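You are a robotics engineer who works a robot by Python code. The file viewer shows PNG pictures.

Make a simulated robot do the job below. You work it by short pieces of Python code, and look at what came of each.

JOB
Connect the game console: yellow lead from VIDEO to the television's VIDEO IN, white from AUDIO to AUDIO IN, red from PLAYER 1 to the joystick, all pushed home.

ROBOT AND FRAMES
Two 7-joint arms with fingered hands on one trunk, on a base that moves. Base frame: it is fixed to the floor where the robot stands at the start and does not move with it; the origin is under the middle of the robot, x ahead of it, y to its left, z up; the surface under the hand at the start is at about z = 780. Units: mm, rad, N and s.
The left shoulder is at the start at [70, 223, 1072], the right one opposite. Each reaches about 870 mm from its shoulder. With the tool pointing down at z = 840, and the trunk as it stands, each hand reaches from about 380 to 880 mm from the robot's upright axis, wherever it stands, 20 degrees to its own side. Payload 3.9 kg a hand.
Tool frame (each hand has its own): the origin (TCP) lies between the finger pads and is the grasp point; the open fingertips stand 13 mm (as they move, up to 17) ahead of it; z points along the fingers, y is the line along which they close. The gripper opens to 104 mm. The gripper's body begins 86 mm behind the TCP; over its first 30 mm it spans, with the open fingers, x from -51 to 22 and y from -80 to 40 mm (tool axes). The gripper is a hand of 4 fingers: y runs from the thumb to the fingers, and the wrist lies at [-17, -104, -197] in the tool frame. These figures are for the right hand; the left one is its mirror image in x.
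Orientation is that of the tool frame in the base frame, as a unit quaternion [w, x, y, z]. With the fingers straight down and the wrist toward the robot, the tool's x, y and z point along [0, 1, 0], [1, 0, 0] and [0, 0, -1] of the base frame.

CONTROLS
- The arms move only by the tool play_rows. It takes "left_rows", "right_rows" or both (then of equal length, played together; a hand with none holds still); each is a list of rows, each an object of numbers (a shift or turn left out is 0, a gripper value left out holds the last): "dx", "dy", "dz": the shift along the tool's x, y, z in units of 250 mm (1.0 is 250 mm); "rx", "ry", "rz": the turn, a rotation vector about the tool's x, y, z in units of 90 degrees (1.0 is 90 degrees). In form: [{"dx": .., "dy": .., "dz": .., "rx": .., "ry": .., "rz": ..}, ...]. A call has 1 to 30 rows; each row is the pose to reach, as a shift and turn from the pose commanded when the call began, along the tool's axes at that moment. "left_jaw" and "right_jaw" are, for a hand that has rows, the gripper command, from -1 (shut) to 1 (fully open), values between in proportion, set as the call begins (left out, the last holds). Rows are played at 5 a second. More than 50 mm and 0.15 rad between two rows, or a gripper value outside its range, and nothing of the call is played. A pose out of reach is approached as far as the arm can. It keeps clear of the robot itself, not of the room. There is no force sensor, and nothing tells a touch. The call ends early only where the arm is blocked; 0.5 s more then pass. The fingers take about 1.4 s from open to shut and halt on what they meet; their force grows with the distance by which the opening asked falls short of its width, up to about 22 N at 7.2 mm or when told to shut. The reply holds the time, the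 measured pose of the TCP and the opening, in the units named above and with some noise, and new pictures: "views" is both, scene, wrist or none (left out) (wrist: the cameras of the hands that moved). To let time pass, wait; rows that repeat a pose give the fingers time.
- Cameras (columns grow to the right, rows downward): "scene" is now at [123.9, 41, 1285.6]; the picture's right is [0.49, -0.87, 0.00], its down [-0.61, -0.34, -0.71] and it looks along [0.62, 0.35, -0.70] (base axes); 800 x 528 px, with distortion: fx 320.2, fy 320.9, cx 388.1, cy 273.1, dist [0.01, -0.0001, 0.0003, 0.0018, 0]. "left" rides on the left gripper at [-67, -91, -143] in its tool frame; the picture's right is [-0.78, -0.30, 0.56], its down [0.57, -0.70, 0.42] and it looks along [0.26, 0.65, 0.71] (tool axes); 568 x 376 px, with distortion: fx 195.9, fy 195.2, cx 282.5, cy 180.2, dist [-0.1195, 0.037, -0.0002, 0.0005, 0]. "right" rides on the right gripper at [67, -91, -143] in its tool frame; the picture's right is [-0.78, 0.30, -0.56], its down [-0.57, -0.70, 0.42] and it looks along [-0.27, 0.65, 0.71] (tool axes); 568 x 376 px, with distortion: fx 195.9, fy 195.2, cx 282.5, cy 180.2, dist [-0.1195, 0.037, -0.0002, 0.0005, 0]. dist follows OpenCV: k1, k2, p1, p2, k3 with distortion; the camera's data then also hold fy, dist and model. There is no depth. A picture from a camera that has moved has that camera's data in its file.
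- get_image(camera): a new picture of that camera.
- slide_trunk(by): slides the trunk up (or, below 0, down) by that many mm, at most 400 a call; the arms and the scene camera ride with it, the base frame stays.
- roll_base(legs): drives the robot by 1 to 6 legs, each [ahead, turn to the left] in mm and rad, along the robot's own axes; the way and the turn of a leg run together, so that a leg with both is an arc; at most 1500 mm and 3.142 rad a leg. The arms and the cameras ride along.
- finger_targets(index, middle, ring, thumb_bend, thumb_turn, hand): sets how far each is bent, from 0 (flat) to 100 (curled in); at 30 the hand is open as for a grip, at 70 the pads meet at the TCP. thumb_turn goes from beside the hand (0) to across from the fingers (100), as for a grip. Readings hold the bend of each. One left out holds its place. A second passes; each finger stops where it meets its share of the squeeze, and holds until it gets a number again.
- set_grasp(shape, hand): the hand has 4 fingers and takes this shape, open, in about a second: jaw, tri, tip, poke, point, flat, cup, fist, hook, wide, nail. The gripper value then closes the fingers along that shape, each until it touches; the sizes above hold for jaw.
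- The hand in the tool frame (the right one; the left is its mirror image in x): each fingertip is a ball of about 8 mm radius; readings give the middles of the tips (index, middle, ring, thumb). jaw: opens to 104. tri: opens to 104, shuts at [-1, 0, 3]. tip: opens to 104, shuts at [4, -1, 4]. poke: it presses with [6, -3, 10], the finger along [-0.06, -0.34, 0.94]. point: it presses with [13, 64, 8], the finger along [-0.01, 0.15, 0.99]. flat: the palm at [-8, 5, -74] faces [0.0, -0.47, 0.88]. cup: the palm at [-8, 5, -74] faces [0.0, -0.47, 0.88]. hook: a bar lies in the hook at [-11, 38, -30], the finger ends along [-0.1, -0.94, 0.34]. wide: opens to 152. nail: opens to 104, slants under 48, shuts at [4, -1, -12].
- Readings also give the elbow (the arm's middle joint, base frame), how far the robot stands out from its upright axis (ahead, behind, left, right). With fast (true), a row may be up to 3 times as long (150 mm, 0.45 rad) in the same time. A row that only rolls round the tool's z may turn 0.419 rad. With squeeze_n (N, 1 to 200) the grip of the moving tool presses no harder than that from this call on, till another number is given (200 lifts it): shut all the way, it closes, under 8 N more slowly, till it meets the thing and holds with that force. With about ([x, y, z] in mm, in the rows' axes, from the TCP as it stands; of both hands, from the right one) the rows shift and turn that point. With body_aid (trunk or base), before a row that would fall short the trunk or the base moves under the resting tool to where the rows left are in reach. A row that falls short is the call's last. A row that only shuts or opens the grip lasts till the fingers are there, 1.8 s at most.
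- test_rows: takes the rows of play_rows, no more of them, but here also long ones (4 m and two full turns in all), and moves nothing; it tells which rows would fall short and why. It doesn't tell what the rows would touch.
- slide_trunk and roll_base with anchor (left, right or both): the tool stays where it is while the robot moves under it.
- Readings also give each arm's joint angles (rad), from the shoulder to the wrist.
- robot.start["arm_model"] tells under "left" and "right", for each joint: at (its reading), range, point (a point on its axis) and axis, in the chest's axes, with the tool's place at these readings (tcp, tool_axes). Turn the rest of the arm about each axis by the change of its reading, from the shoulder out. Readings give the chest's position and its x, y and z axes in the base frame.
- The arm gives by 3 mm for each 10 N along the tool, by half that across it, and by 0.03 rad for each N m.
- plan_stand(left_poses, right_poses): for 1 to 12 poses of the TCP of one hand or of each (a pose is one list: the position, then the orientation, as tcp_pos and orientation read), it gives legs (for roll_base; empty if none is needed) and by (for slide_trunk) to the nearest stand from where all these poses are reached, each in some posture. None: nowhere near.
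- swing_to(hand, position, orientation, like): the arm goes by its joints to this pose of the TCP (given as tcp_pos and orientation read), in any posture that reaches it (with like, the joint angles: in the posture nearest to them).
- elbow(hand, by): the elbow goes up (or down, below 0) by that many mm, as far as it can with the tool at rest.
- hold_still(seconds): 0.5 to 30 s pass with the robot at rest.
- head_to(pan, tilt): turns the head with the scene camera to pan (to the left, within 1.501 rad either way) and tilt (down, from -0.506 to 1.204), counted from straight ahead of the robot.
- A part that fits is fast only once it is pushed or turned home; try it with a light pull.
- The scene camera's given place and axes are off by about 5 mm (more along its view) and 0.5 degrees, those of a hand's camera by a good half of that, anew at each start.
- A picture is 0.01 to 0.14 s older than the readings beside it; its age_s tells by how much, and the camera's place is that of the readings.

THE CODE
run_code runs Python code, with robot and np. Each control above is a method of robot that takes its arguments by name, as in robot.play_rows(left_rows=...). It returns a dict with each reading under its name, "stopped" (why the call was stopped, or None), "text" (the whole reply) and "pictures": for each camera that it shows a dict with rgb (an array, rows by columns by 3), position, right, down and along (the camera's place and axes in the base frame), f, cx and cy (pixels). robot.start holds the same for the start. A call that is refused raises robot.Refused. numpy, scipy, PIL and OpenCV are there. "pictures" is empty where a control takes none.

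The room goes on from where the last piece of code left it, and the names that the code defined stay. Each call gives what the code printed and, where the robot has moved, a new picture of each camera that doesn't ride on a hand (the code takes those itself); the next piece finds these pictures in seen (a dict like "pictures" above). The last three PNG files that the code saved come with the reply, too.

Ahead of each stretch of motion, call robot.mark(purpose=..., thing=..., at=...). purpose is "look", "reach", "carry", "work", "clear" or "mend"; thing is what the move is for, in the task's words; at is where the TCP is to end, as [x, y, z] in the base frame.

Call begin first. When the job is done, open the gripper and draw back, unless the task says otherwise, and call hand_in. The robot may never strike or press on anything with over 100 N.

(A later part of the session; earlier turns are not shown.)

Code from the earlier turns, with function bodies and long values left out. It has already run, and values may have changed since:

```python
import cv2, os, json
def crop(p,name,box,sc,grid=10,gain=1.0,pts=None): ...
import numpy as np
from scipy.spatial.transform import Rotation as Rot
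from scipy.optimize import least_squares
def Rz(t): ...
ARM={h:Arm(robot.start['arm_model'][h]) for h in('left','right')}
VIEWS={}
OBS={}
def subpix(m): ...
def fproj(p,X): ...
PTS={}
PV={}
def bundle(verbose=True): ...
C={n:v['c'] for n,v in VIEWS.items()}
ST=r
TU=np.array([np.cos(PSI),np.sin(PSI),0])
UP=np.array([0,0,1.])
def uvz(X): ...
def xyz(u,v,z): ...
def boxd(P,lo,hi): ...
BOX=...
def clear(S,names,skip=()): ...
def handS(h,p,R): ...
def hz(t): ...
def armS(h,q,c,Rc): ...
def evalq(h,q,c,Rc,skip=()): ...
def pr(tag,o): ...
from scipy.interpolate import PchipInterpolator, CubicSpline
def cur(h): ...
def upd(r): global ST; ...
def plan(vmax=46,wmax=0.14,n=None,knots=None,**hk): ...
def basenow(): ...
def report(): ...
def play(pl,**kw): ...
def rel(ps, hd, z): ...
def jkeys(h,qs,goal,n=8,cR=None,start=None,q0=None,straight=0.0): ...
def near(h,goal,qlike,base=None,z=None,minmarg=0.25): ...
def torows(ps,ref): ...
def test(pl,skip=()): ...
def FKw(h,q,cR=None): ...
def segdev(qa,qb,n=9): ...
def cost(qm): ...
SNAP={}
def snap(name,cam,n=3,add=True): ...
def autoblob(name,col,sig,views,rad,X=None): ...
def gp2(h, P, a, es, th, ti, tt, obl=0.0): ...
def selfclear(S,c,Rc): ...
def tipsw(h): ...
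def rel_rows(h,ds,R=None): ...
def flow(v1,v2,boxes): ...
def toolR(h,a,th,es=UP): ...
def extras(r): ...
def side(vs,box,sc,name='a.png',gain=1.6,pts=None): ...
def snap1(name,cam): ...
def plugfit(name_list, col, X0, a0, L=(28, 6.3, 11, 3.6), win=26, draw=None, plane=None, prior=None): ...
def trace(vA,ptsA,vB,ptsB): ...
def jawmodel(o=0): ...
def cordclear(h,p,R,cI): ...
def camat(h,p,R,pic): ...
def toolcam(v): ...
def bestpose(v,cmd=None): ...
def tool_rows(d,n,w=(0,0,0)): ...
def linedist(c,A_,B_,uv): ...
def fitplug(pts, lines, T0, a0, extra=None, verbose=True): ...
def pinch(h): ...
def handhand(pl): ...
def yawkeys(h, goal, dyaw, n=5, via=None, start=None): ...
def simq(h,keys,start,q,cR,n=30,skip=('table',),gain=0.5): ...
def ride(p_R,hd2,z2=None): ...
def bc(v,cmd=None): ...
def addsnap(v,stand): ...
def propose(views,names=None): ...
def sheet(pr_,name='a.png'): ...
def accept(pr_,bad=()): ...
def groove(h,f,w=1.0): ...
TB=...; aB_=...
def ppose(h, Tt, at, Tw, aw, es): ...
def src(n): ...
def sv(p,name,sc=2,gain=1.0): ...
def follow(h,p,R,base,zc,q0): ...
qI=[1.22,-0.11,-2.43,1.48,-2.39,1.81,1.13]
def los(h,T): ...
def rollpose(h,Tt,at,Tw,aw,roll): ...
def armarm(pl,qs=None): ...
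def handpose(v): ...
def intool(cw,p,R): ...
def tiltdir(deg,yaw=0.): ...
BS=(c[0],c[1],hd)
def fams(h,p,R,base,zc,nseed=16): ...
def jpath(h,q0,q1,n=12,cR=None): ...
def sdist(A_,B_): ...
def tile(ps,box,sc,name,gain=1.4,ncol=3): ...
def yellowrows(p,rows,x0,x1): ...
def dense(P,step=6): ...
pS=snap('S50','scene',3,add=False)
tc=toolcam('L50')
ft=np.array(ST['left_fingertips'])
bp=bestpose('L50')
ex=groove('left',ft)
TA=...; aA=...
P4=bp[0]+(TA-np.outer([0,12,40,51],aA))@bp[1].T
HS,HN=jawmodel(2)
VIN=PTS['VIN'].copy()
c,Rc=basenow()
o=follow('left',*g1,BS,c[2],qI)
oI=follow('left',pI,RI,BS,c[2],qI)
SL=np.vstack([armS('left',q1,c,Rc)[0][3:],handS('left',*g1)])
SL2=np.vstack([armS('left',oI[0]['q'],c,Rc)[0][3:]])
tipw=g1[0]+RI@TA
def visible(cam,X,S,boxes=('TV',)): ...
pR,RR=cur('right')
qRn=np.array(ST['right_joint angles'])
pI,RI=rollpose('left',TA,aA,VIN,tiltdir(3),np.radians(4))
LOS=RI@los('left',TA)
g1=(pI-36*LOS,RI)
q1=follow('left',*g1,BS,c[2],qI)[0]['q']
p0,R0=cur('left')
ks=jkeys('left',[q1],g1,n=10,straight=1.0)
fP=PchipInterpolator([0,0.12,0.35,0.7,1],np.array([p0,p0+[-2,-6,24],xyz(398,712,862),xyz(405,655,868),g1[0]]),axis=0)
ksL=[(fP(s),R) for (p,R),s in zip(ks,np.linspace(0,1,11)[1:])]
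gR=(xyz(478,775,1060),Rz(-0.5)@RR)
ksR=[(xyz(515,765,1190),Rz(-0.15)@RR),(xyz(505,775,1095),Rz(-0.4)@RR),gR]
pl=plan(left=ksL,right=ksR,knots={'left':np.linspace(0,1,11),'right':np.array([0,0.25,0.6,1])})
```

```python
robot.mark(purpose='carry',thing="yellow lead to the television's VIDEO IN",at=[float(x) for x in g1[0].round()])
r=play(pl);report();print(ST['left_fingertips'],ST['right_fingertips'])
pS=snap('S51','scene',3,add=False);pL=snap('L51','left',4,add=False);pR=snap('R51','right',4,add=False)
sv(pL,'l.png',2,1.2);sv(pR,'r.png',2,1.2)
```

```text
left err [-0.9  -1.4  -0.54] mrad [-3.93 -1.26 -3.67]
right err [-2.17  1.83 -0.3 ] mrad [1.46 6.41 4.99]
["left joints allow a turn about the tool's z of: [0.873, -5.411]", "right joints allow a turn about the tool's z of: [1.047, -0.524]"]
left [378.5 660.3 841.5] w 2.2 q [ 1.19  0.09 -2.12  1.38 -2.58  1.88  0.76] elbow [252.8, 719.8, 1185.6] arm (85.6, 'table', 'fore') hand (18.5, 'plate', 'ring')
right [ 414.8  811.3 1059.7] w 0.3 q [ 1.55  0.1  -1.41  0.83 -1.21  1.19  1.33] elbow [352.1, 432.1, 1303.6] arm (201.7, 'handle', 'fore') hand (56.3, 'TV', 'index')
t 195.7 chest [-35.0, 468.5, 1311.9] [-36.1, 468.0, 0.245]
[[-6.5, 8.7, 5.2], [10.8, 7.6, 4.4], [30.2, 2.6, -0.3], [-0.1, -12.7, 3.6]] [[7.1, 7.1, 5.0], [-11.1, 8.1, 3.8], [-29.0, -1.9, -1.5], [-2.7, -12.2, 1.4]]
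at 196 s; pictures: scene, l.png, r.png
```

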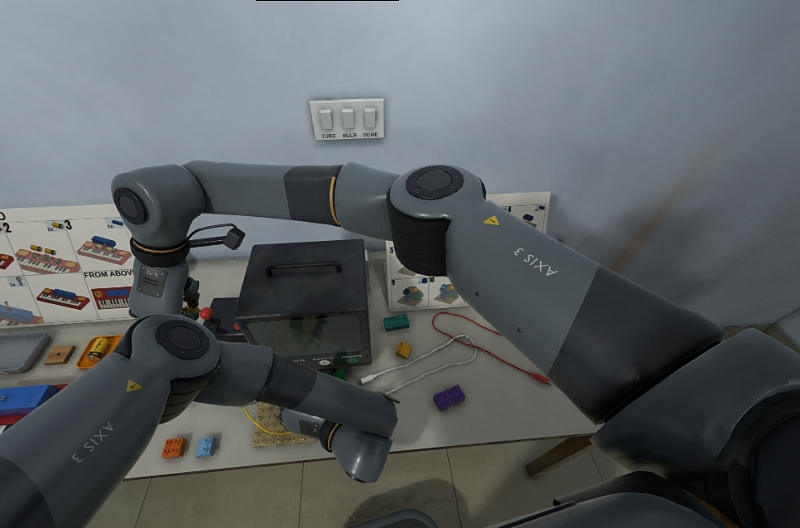

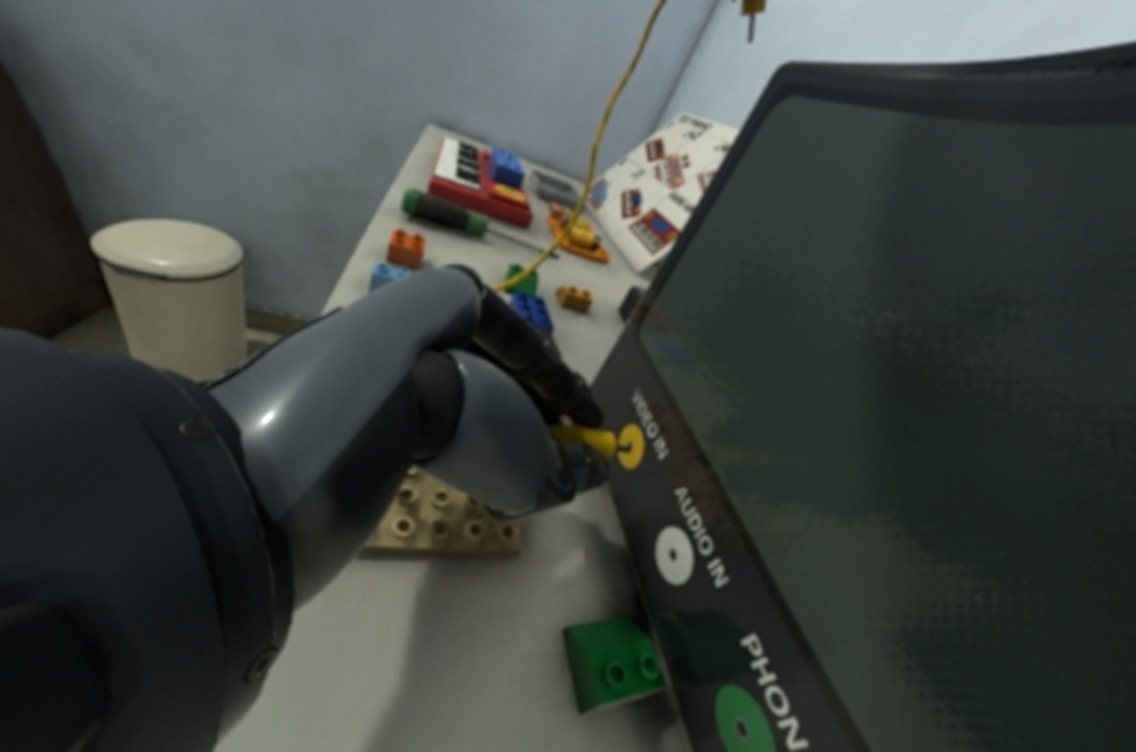

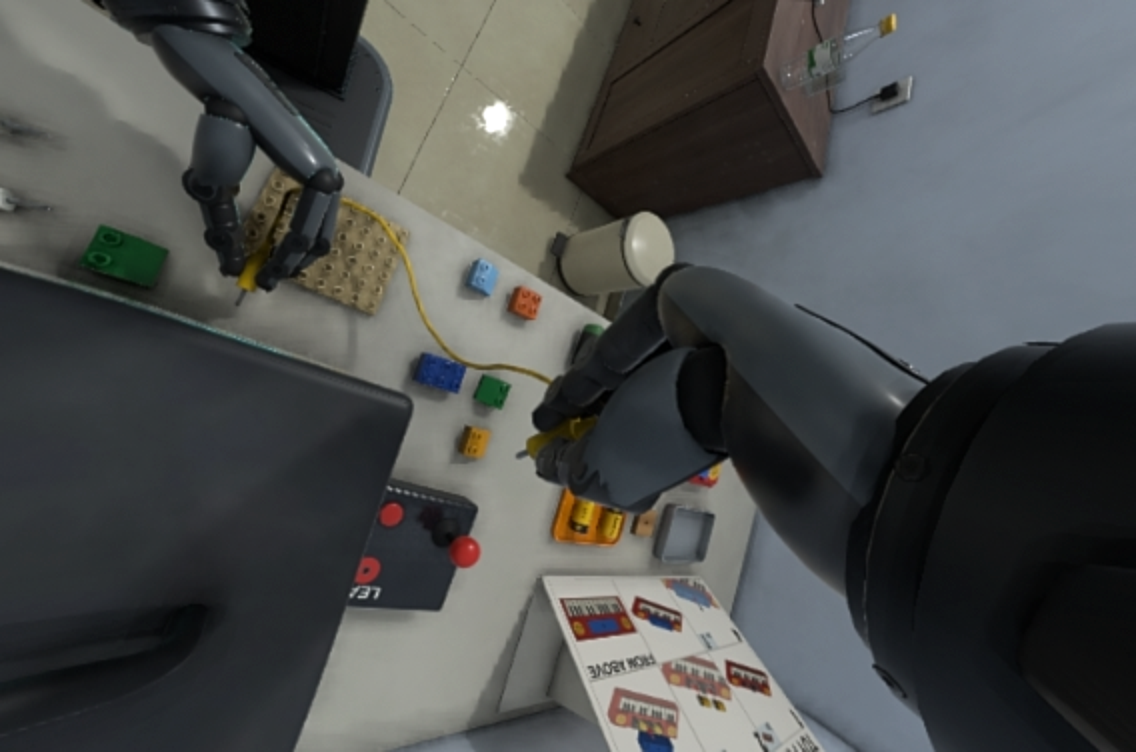

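```python
for v in ['S51','L51','R51']: addsnap(v,5)
pp_=propose(['S51','L51','R51']);sheet(pp_,'c.png')
crop(pL,'a.png',(272,200,332,245),18,5,1.6);crop(pR,'b.png',(105,105,155,160),18,5,1.6)
```

```text
at 196 s; pictures: c.png, a.png, b.png
```

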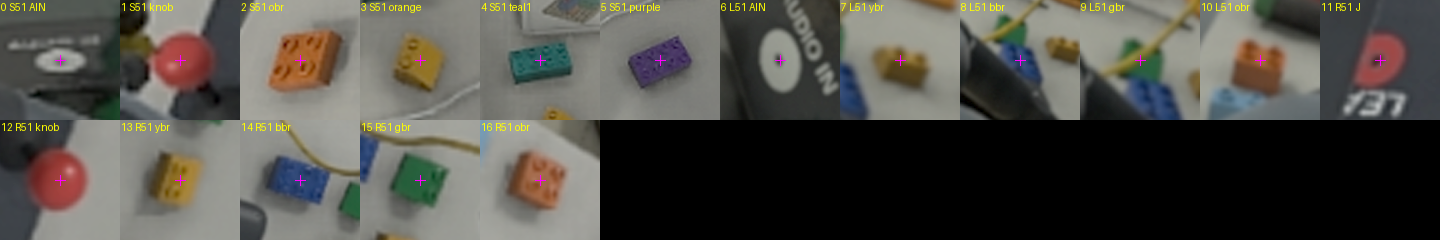

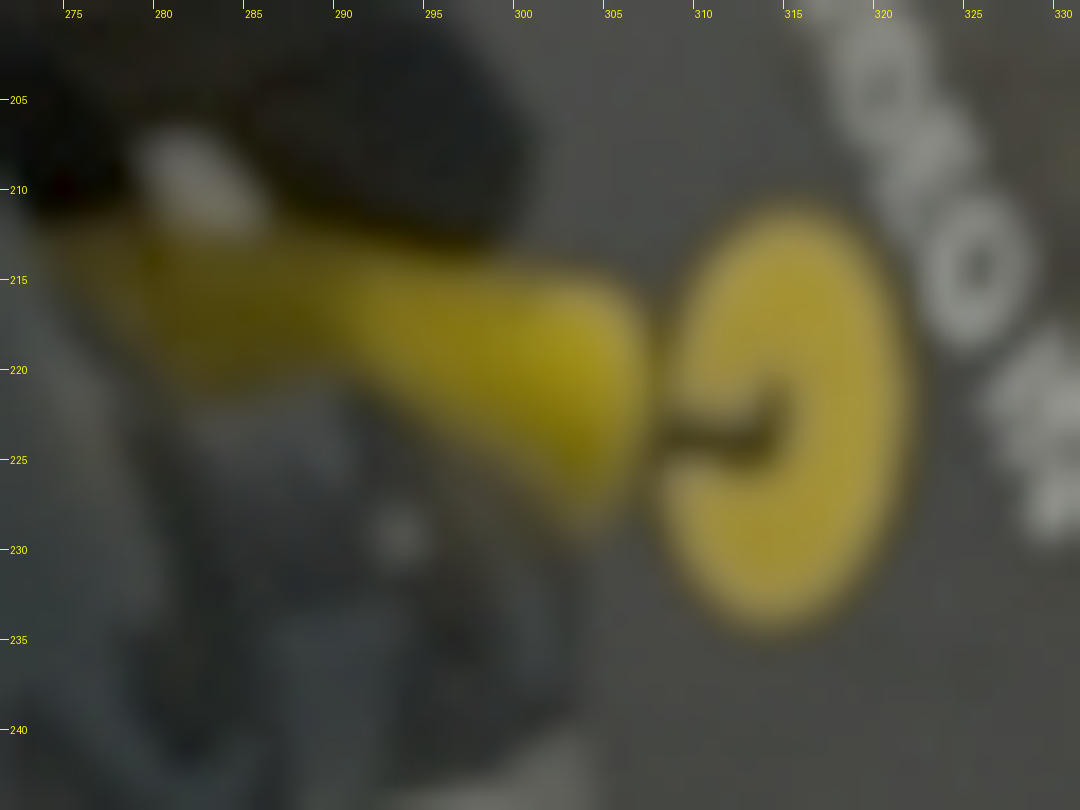

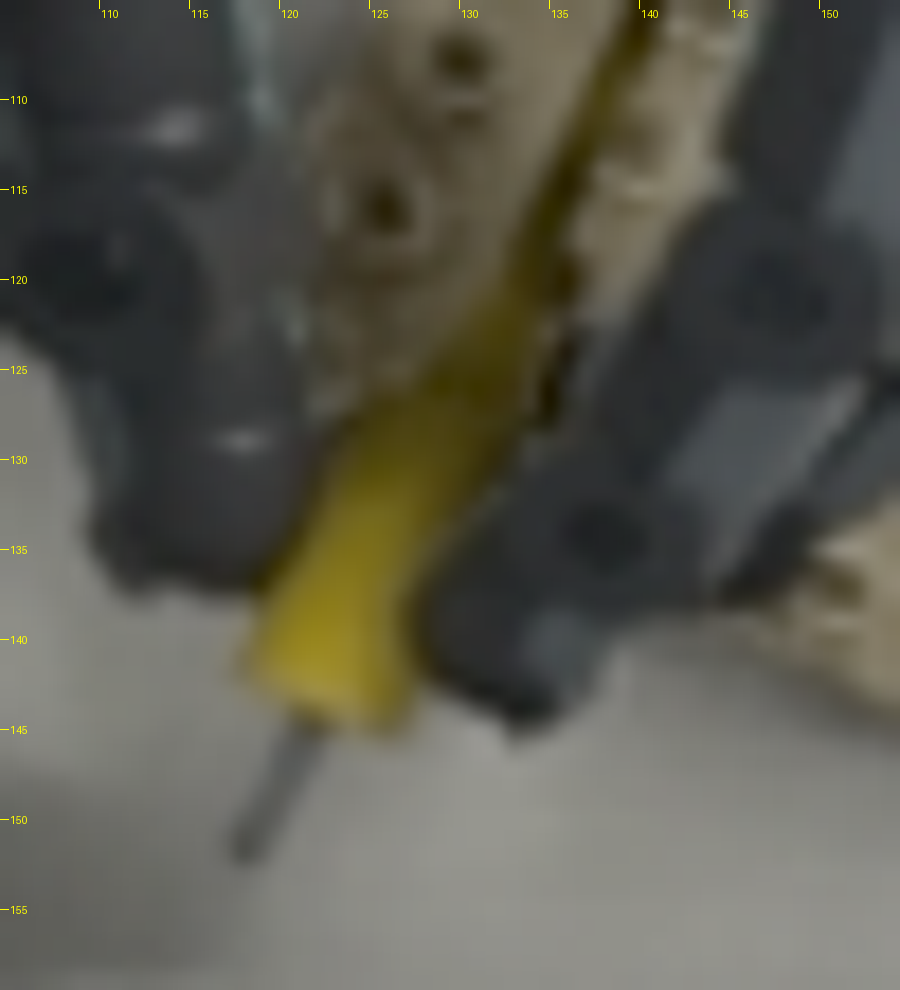

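```python
crop(pL,'a.png',(355,0,395,30),24,5,1.4);crop(pR,'b.png',(250,200,305,240),18,5,1.8);crop(pS,'c.png',(170,275,215,330),18,5,1.6)
```

```text
at 196 s; pictures: a.png, b.png, c.png
```

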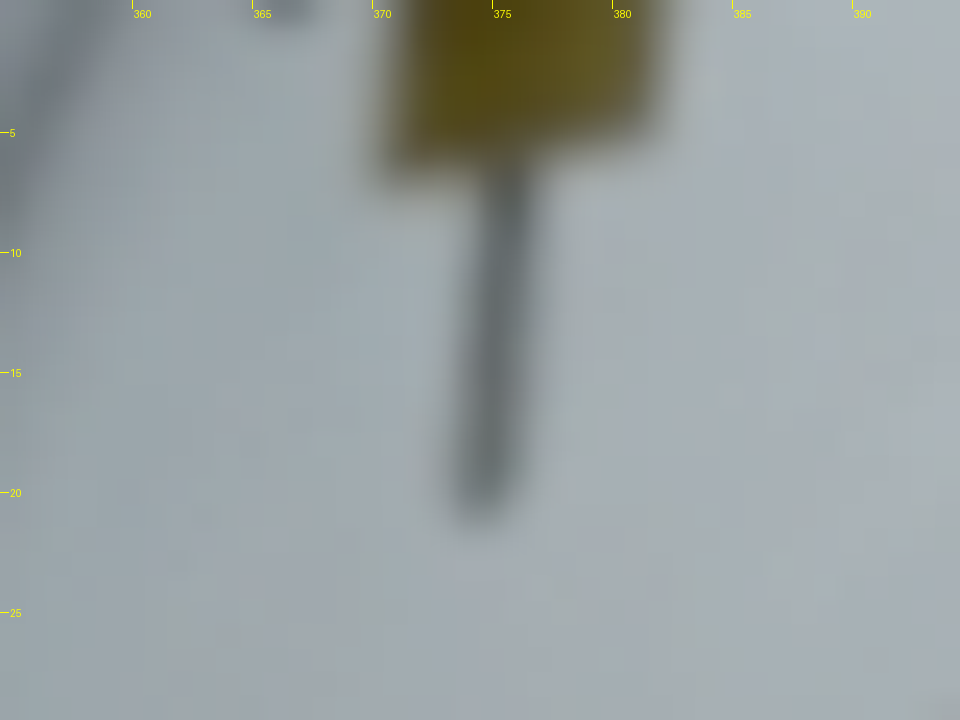

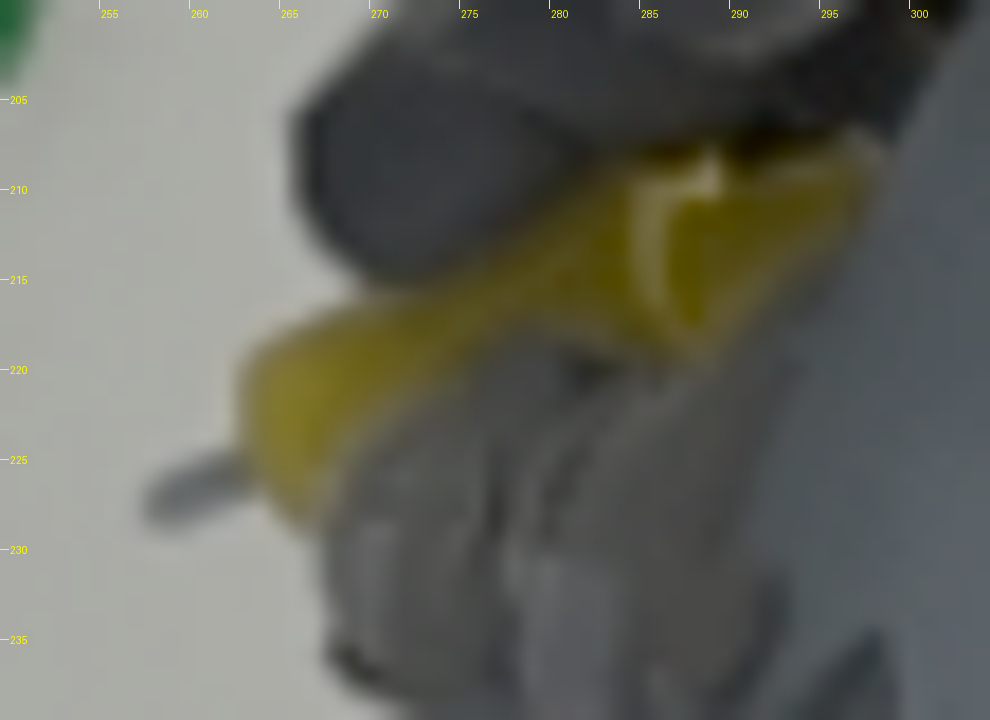

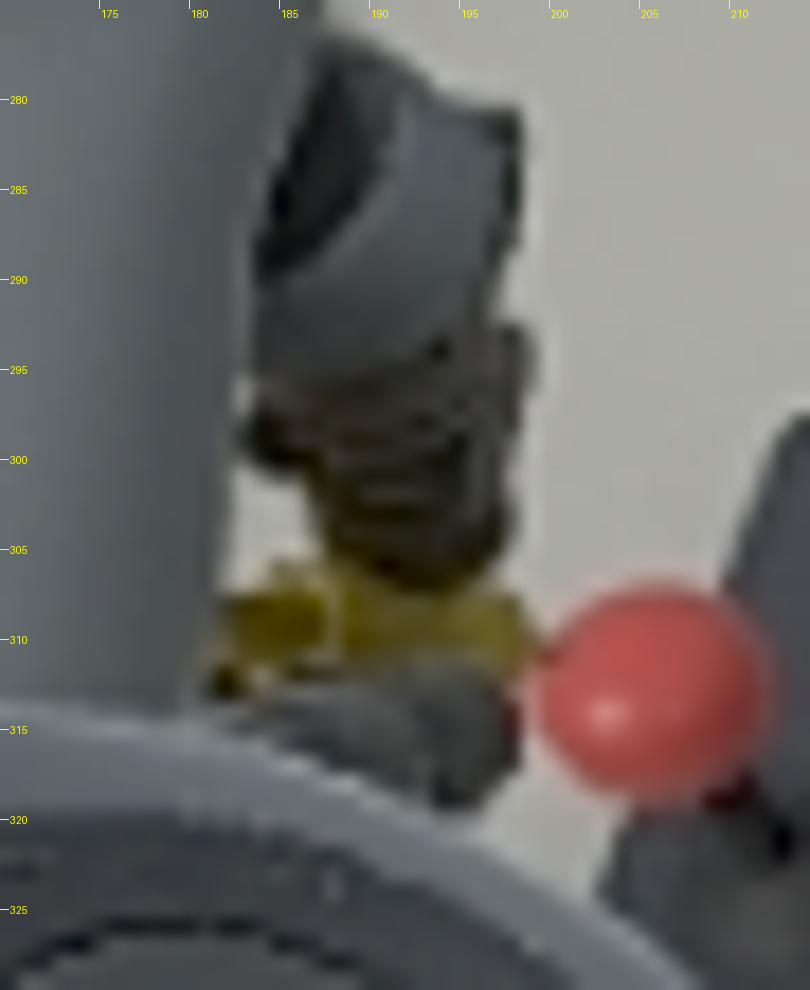

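```python
accept(pp_,bad=(1,8,9,11));OBS['VIN']['L51']=(314.8,222.9,0.3);bundle(False);print({k:PTS[k].round(1) for k in['VIN','AIN']},PV['L51'],PV['R51'])
for v in ['S51','L51','R51']: C[v]=VIEWS[v]['c']
VIN=PTS['VIN'].copy();AIN=PTS['AIN'].copy()
hpL=handpose('L51');hpR=handpose('R51')
cRl=intool(C['R51'],*hpL);tc=toolcam('L51')
for PL in (12,13,14):
  TA_,aA_=fitplug([(tc,0,(314.4,224.8),.5),(tc,PL,(304.1,222.3),.5),(cRl,0,(117.7,152.6),.5),(cRl,PL,(122.3,143.3),.4)],[(tc,(310,224.0),.3),(tc,(281,217),1.0),(cRl,(120,147.8),.25),(cRl,(127.7,131.3),.6),(cRl,(132,123),.6)],TA,aA)
cLr=intool(C['L51'],*hpR);tr=toolcam('R51');cSr=intool(C['S51'],*hpR)
for PL in (12,13,14):
  TB_,aB2=fitplug([(tr,0,(257.7,228.2),.5),(tr,PL,(266,223.7),.7),(tr,PL+28,(287,213),1.),(cLr,0,(374.3,21.5),.5),(cLr,PL,(375.9,6.3),.5)],[(tr,(261,226.5),.3),(cLr,(375.1,14),.25),(cLr,(376.5,0.5),.3),(cSr,(193,309.7),.7),(cSr,(185,309.5),.7)],TB,aB_)
```

```text
{'VIN': array([429. , 685.5, 818. ]), 'AIN': array([434.2, 620.6, 818. ])} [-0.41  0.33 -0.04 -0.22 -0.16 -0.48] [ 0.19  0.26  0.14 -0.18  0.13  0.  ]
tip [-12.35  -5.71  26.19] a [-0.37 -0.16  0.91] res [-0.8 -0.1  0.1  0.4  0.9 -2.3 -1.5  2.1 -0.5  0.1  0.2 -0.5 -0.1] sd [0.36 0.24 0.42 1.66 1.31]
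tip [-12.45  -5.76  26.79] a [-0.36 -0.16  0.92] res [-0.1  0.2 -0.5  0.2  0.7 -1.5 -1.2  1.5 -0.5 -0.1  0.  -0.3  0.1] sd [0.37 0.24 0.42 1.61 1.28]
tip [-12.53  -5.8   27.41] a [-0.35 -0.15  0.92] res [ 0.6  0.5 -1.2  0.   0.5 -0.7 -0.9  0.9 -0.4 -0.3 -0.1 -0.2  0.4] sd [0.37 0.25 0.42 1.56 1.25]
tip [ 2.5  -5.97 31.83] a [ 0.15 -0.19  0.97] res [ 1.2 -0.9  0.2  0.3 -0.3  0.7  0.5 -2.1 -0.4  2.6  0.3 -0.5 -0.4  1.   0.6] sd [0.34 0.25 0.29 1.63 1.05]
tip [ 2.48 -6.   32.37] a [ 0.14 -0.18  0.97] res [ 0.7 -0.6  0.6  0.  -0.1  0.4  0.3 -1.  -0.3  1.6  0.2 -0.4 -0.6  1.   0.6] sd [0.34 0.26 0.29 1.59 1.03]
tip [ 2.45 -6.02 32.91] a [ 0.13 -0.18  0.97] res [ 0.2 -0.3  1.  -0.2  0.   0.2 -0.   0.1 -0.2  0.5  0.1 -0.2 -0.7  1.   0.5] sd [0.34 0.26 0.29 1.54 1.01]
at 196 s; pictures: none, as the robot has not moved
```

```python
PL=14;TA,aA=TA_,aA_;TB,aB_=TB_,aB2
print('tip-VIN uvz',uvz(hpL[0]+hpL[1]@TA-VIN),'dir',uvz(hpL[1]@aA),uvz(VIN),uvz(AIN))
for tl,rl in ((0,4),(2,4),(3,6),(4,6)):
    p_,R_=rollpose('left',TA,aA,VIN,tiltdir(tl),np.radians(rl));print(tl,rl,clear(handS('left',p_,R_),HN),clear(handS('left',p_+14*TU,R_),HN,('TV',)),clear(handS('left',p_,R_),HN,('plate',)),end='');pr('',follow('left',p_,R_,BS,c[2],qI)[:1])
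print(hpL[0]-pl['left'][-1][0],Rot.from_matrix(hpL[1]@pl['left'][-1][1].T).as_rotvec()*1000)
```

```text
tip-VIN uvz [-20.71 -21.82  20.74] dir [ 0.99 -0.   -0.14] [480.51 650.42 817.96] [480.62 585.36 817.98]
0 4 (-4.5, 'plate', 'ring') (-1.5, 'plate', 'ring') (1.6, 'table', 'ring') (32.3, 'table', 'fore') 76.4 0.22 6 [ 1.17 -0.04 -2.32  1.15 -2.51  1.78  0.91] [ 244.  686. 1170.]
2 4 (-2.9, 'plate', 'ring') (0.8, 'plate', 'ring') (3.1, 'table', 'ring') (39.3, 'table', 'fore') 79.6 0.24 6 [ 1.19 -0.03 -2.31  1.18 -2.49  1.77  0.89] [ 247.  689. 1176.]
3 6 (-1.2, 'plate', 'ring') (2.7, 'plate', 'ring') (4.4, 'table', 'ring') (38.0, 'table', 'fore') 78.5 0.23 6 [ 1.19 -0.04 -2.32  1.16 -2.48  1.78  0.86] [ 246.  686. 1175.]
4 6 (-0.2, 'plate', 'ring') (3.8, 'plate', 'ring') (5.1, 'table', 'ring') (41.5, 'table', 'fore') 80.1 0.23 6 [ 1.2  -0.03 -2.31  1.18 -2.47  1.78  0.84] [ 248.  688. 1178.]
[ 0.1  -0.65 -0.9 ] [-4.7  -0.84 -6.69]
at 196 s; pictures: none, as the robot has not moved
```

```python
def goto_rel(h,hp,goal,n):
    # shift the commanded pose by the difference between the measured pose hp and the goal
    d=hp[1].T@(goal[0]-hp[0]);w=Rot.from_matrix(hp[1].T@goal[1]).as_rotvec()
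    r=upd(robot.play_rows(**{h+'_rows':tool_rows(d,n,w)}));
    if r['stopped']: print('STOPPED',r['stopped'])
    return r
g2=rollpose('left',TA,aA,VIN-3*TU+[0,0,0.5],tiltdir(4.5),np.radians(6))
robot.mark(purpose='carry',thing="yellow lead to the television's VIDEO IN",at=[float(x) for x in g2[0].round()])
r=goto_rel('left',hpL,g2,6);report()
pL=snap('L52','left',4,add=False);pR=snap('R52','right',4,add=False)
bp=bestpose('L52');print(uvz(bp[0]+bp[1]@TA-VIN),uvz(bp[1]@aA))
crop(pL,'a.png',(290,200,340,245),20,5,1.6,pts=[fproj(bc('L52'),VIN),fproj(toolcam('L52'),TA)]);crop(pR,'b.png',(110,135,160,185),18,5,1.6,pts=fproj(C['R51'],np.array([VIN,VIN-3*TU,bp[0]+bp[1]@TA])))
```

```text
left [395.  683.1 819.2] w 2.2 q [ 1.12  0.05 -2.18  1.21 -2.64  1.85  0.75] elbow [237.4, 711.4, 1166.2] arm (44.4, 'table', 'fore') hand (-0.2, 'plate', 'ring')
right [ 414.9  811.2 1059.8] w 0.3 q [ 1.55  0.1  -1.41  0.83 -1.21  1.19  1.32] elbow [352.1, 432.1, 1303.6] arm (201.8, 'handle', 'fore') hand (56.3, 'TV', 'index')
t 197.6 chest [-35.0, 468.4, 1311.9] [-36.1, 468.0, 0.245]
[-2.86 -1.31  0.78] [ 1.    0.01 -0.08]
at 198 s; pictures: scene, a.png, b.png
```

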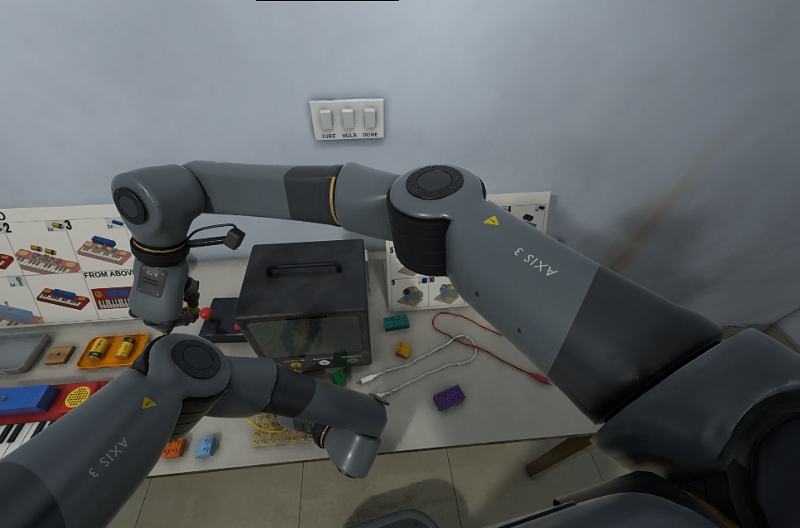

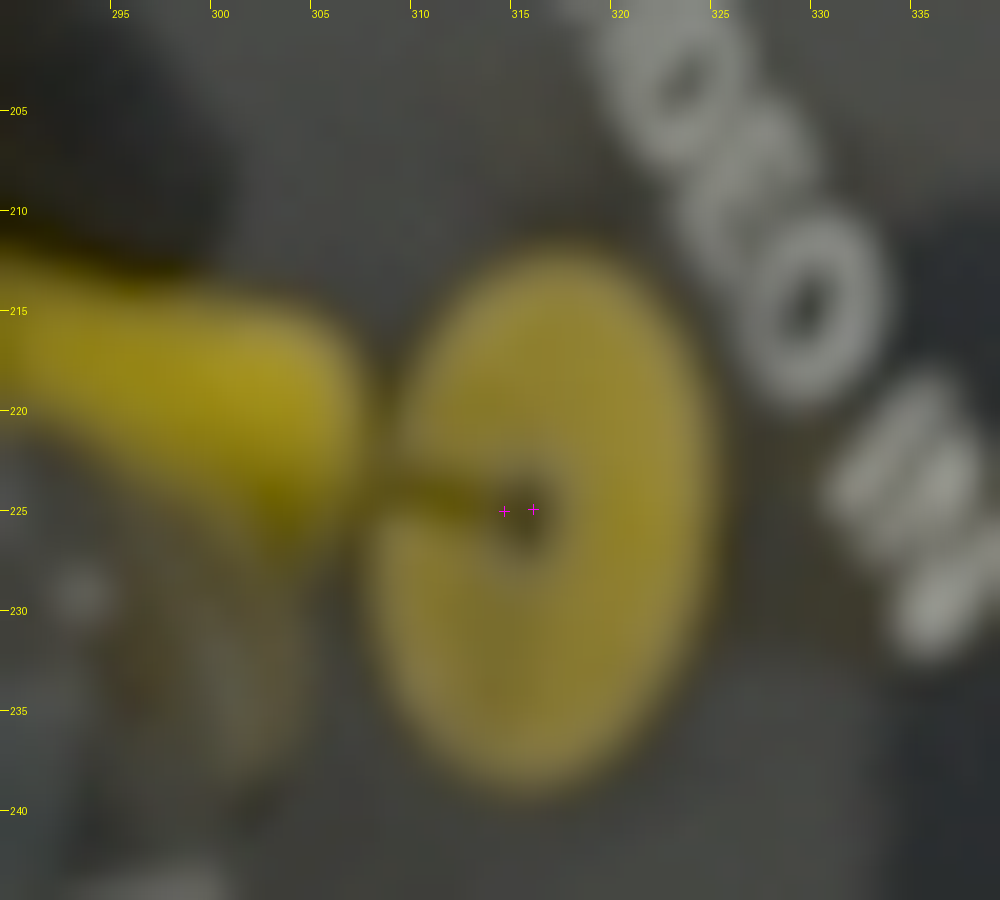

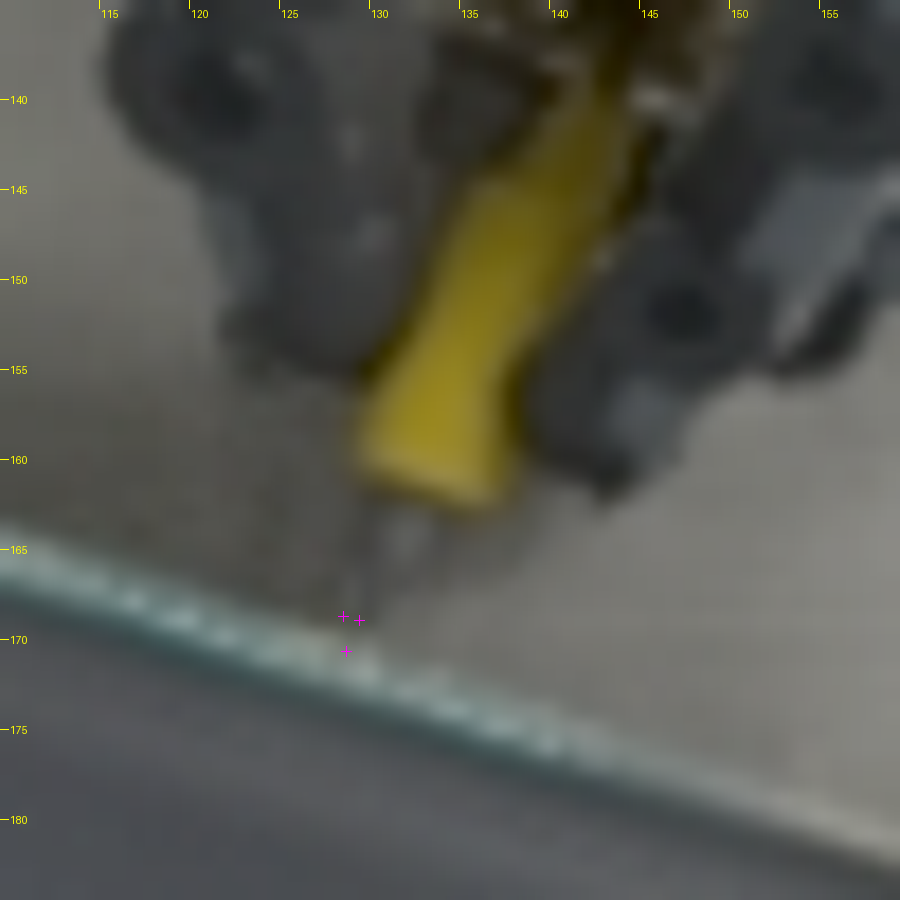

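```python
def offset(h,v,holepx,Tt,Tw_ray=None,S=None,hp=None,sig=0.8):
    # hand position that agrees with: the hole's pixel in its own camera, the readings, and (optionally) a second camera's view of a plug point
    p0,R=hp or bestpose(v);tc=toolcam(v)
    def f(x):
        r=list((fproj(tc,R.T@(S-x))-holepx)/0.3)+list((x-p0)/sig)
        if Tw_ray:
            for cam,Pt,uv,sg in Tw_ray: r+=list((fproj(cam,x+R@Pt)-uv)/sg)
        return np.array(r)
    s=least_squares(f,p0);print('res',s.fun.round(1),'shift',(s.x-p0).round(1));return s.x,R
hp=offset('left','L52',(316.2,225.3),TA,[(C['R51'],TA-14*aA,(133.1,161.2),0.4)],VIN,sig=1.2)
print(uvz(hp[0]+hp[1]@TA-VIN))
```

```text
res [ 0.4  0.4  0.3  0.8 -0.3 -1.2  0. ] shift [ 0.4  1.  -0.3]
[-2.4  -0.36  0.45]
at 198 s; pictures: none, as the robot has not moved
```

```python
def wrows(h,R,ds,ws=None):
    return [dict(zip(('dx','dy','dz','rx','ry','rz'),np.r_[R.T@np.array(d)/250,(R.T@np.array(ws[i]) if ws is not None else np.zeros(3))/(np.pi/2)].tolist())) for i,d in enumerate(ds)]
e=hp[0]+hp[1]@TA-VIN;lat=-(e-TU*(e@TU))
robot.mark(purpose='work',thing="yellow lead into the television's VIDEO IN",at=[float(x) for x in (hp[0]-e+14*TU).round()])
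r=upd(robot.play_rows(left_rows=wrows('left',hp[1],[lat+1*TU,lat+3*TU,lat+5.5*TU,lat+7.5*TU])));print(r['stopped'],ST['left_fingertips'])
pL=snap('L53','left',3,add=False);pR=snap('R53','right',3,add=False)
bp=bestpose('L53');print(uvz(bp[0]+bp[1]@TA-VIN),uvz(bp[1]@aA))
side(['L52','L53'],(285,200,335,245),14,'a.png',1.8);side(['R52','R53'],(110,135,160,185),14,'b.png',1.8)
```

```text
None [[-7.2, 7.8, 4.4], [10.8, 7.6, 4.4], [30.2, 2.6, -0.3], [1.9, -14.1, 2.7]]
[ 3.75 -0.12  1.92] [ 1.    0.   -0.08]
at 199 s; pictures: scene, a.png, b.png
```

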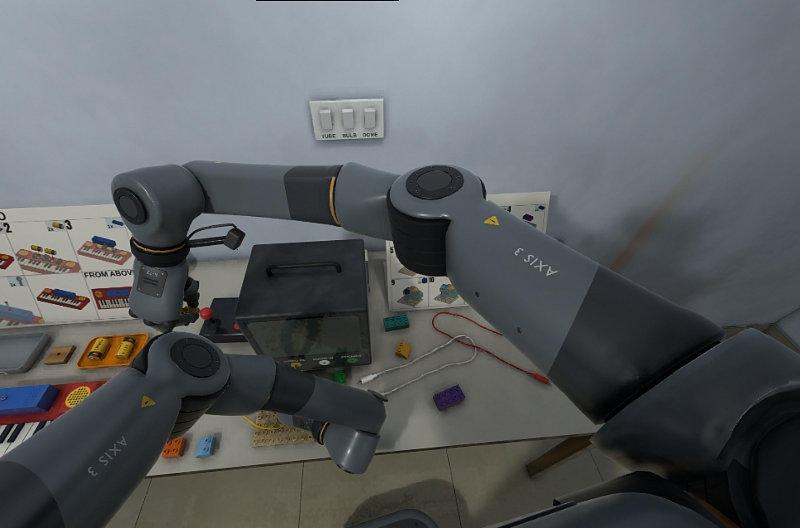

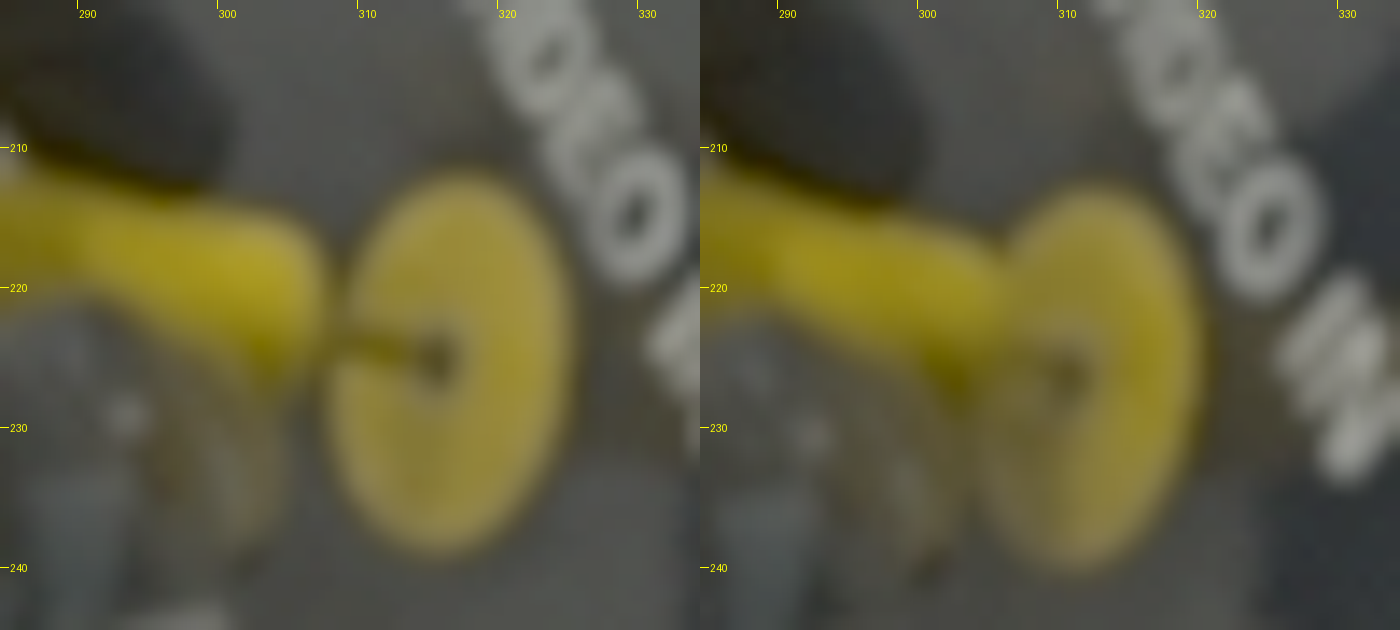

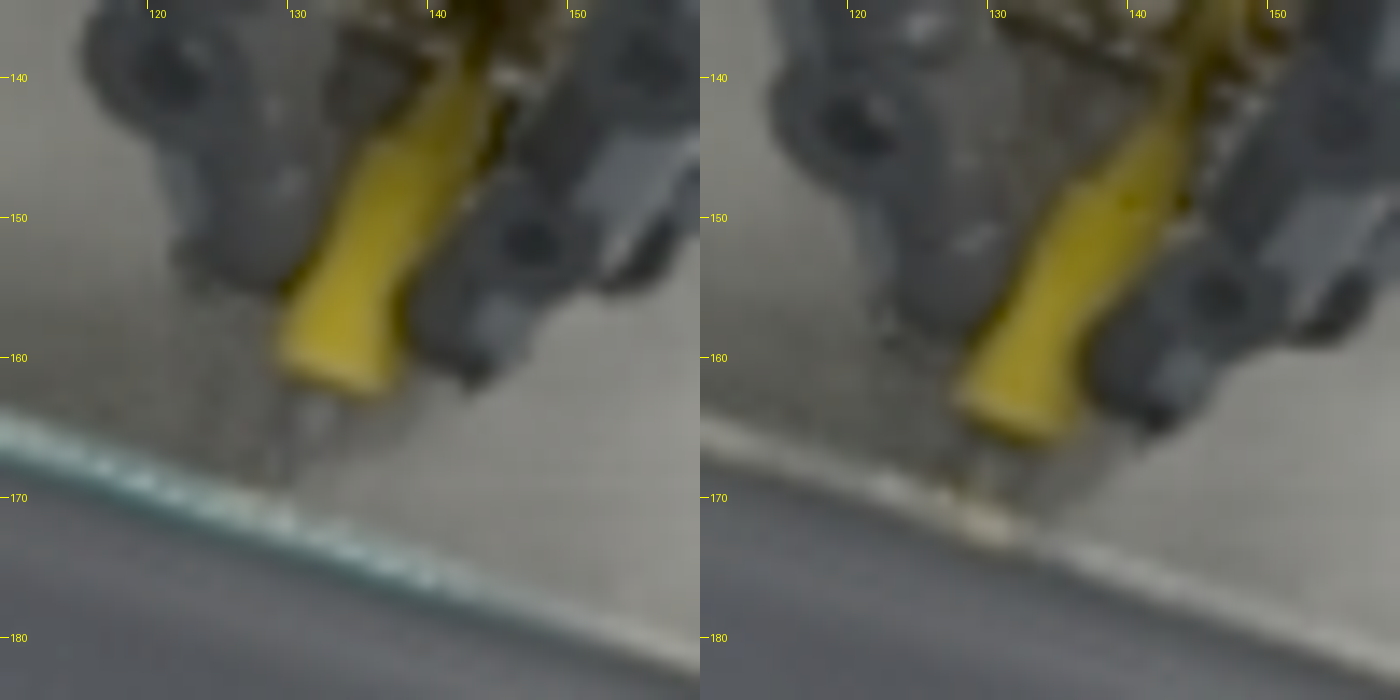

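```python
hp=offset('left','L53',(311.6,226.4),TA,None,VIN,sig=1.0);e=hp[0]+hp[1]@TA-VIN;print(uvz(e))
lat=-(e-TU*(e@TU));rem=14-e@TU
ds=[lat*min(1,(i+1)/2)+TU*s*(rem+2.5) for i,s in enumerate([0.15,0.4,0.65,0.85,1,1])]
r=upd(robot.play_rows(left_rows=wrows('left',hp[1],ds)));print(r['stopped'],ST['left_fingertips'])
pL=snap('L54','left',3,add=False);pR=snap('R54','right',3,add=False)
bp=bestpose('L54');print(uvz(bp[0]+bp[1]@TA-VIN),uvz(bp[1]@aA))
side(['L53','L54'],(280,200,330,245),14,'a.png',1.8);side(['R53','R54'],(110,135,160,185),14,'b.png',1.8)
```

```text
res [-0.3 -0.2 -0.8  0.6 -0.1] shift [-0.8  0.6 -0.1]
[2.96 0.58 1.83]
None [[-6.9, 8.0, 5.1], [10.8, 7.6, 4.4], [30.2, 2.6, -0.3], [1.7, -13.2, 2.9]]
[10.56 -1.43 -0.15] [ 1.    0.01 -0.08]
at 200 s; pictures: scene, a.png, b.png
```

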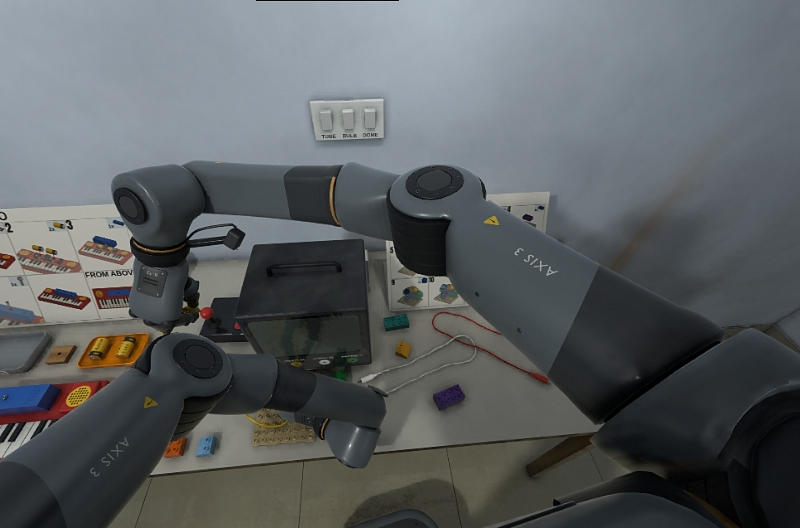

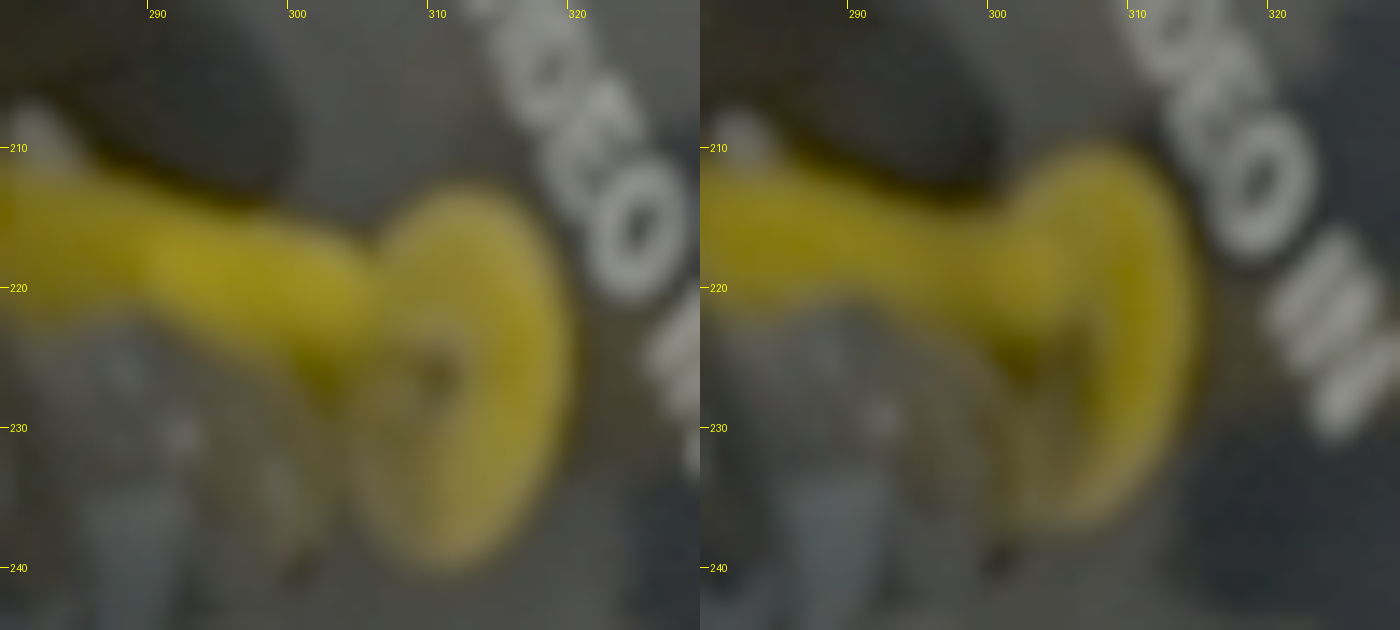

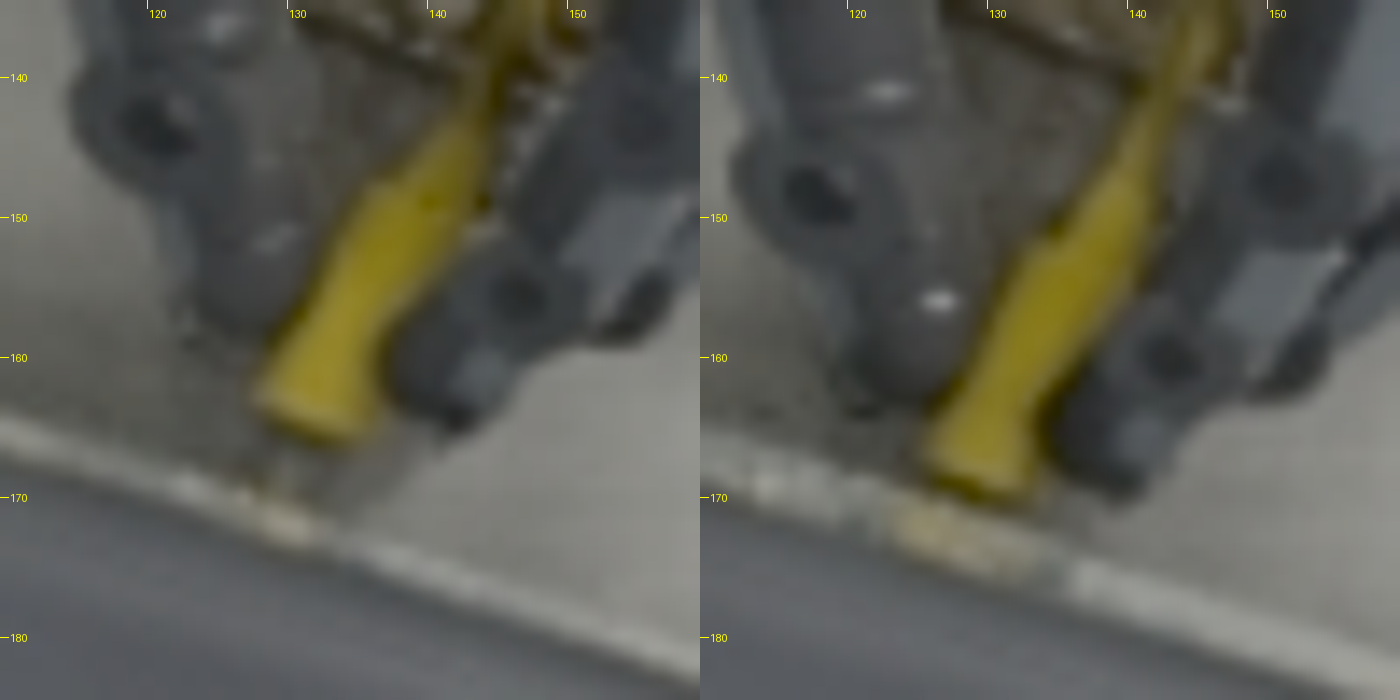

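```python
pS=snap('S54','scene',3,add=False);report()
def shiftof(vA,vB,box):
    a=SNAP[vA]['p']['rgb'][box[1]:box[3],box[0]:box[2]].mean(2).astype(np.float32);b=SNAP[vB]['p']['rgb'][box[1]-6:box[3]+6,box[0]-6:box[2]+6].mean(2).astype(np.float32)
    r=subpix(cv2.matchTemplate(b,a,cv2.TM_CCOEFF_NORMED));return np.round([r[0]-6,r[1]-6,r[2]],2)
print('R: TV corner',shiftof('R52','R54',(185,185,215,215)),'handle',shiftof('R52','R54',(60,290,115,335)),'knob',shiftof('R52','R54',(220,255,245,290)),'bricks',shiftof('R52','R54',(230,125,275,165)),'plate',shiftof('R52','R54',(178,125,208,162)))
print('S: TV',shiftof('S51','S54',(262,255,350,285)),'bricks',shiftof('S51','S54',(380,310,415,362)))
crop(pR,'a.png',(112,148,150,182),26,5,1.8);crop(pL,'b.png',(285,203,325,243),24,5,1.8)
```

```text
left [408.4 684.2 818.4] w 1.6 q [ 1.13  0.04 -2.17  1.17 -2.64  1.81  0.73] elbow [239.5, 709.1, 1167.5] arm (44.2, 'table', 'fore') hand (3.3, 'plate', 'ring')
right [ 412.6  810.5 1060.5] w 0.3 q [ 1.55  0.1  -1.41  0.83 -1.21  1.19  1.32] elbow [352.1, 432.1, 1303.6] arm (204.1, 'handle', 'fore') hand (56.8, 'TV', 'index')
t 200.1 chest [-39.7, 468.4, 1311.4] [-36.2, 468.0, 0.245]
R: TV corner [-1.13  1.99  0.99] handle [-2.08  2.68  0.99] knob [-0.78  0.96  1.  ] bricks [-0.35  0.71  0.98] plate [-0.61  1.14  0.91]
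S: TV [ 0.08 -0.28  0.95] bricks [-0.12 -0.19  0.95]
at 200 s; pictures: a.png, b.png
```

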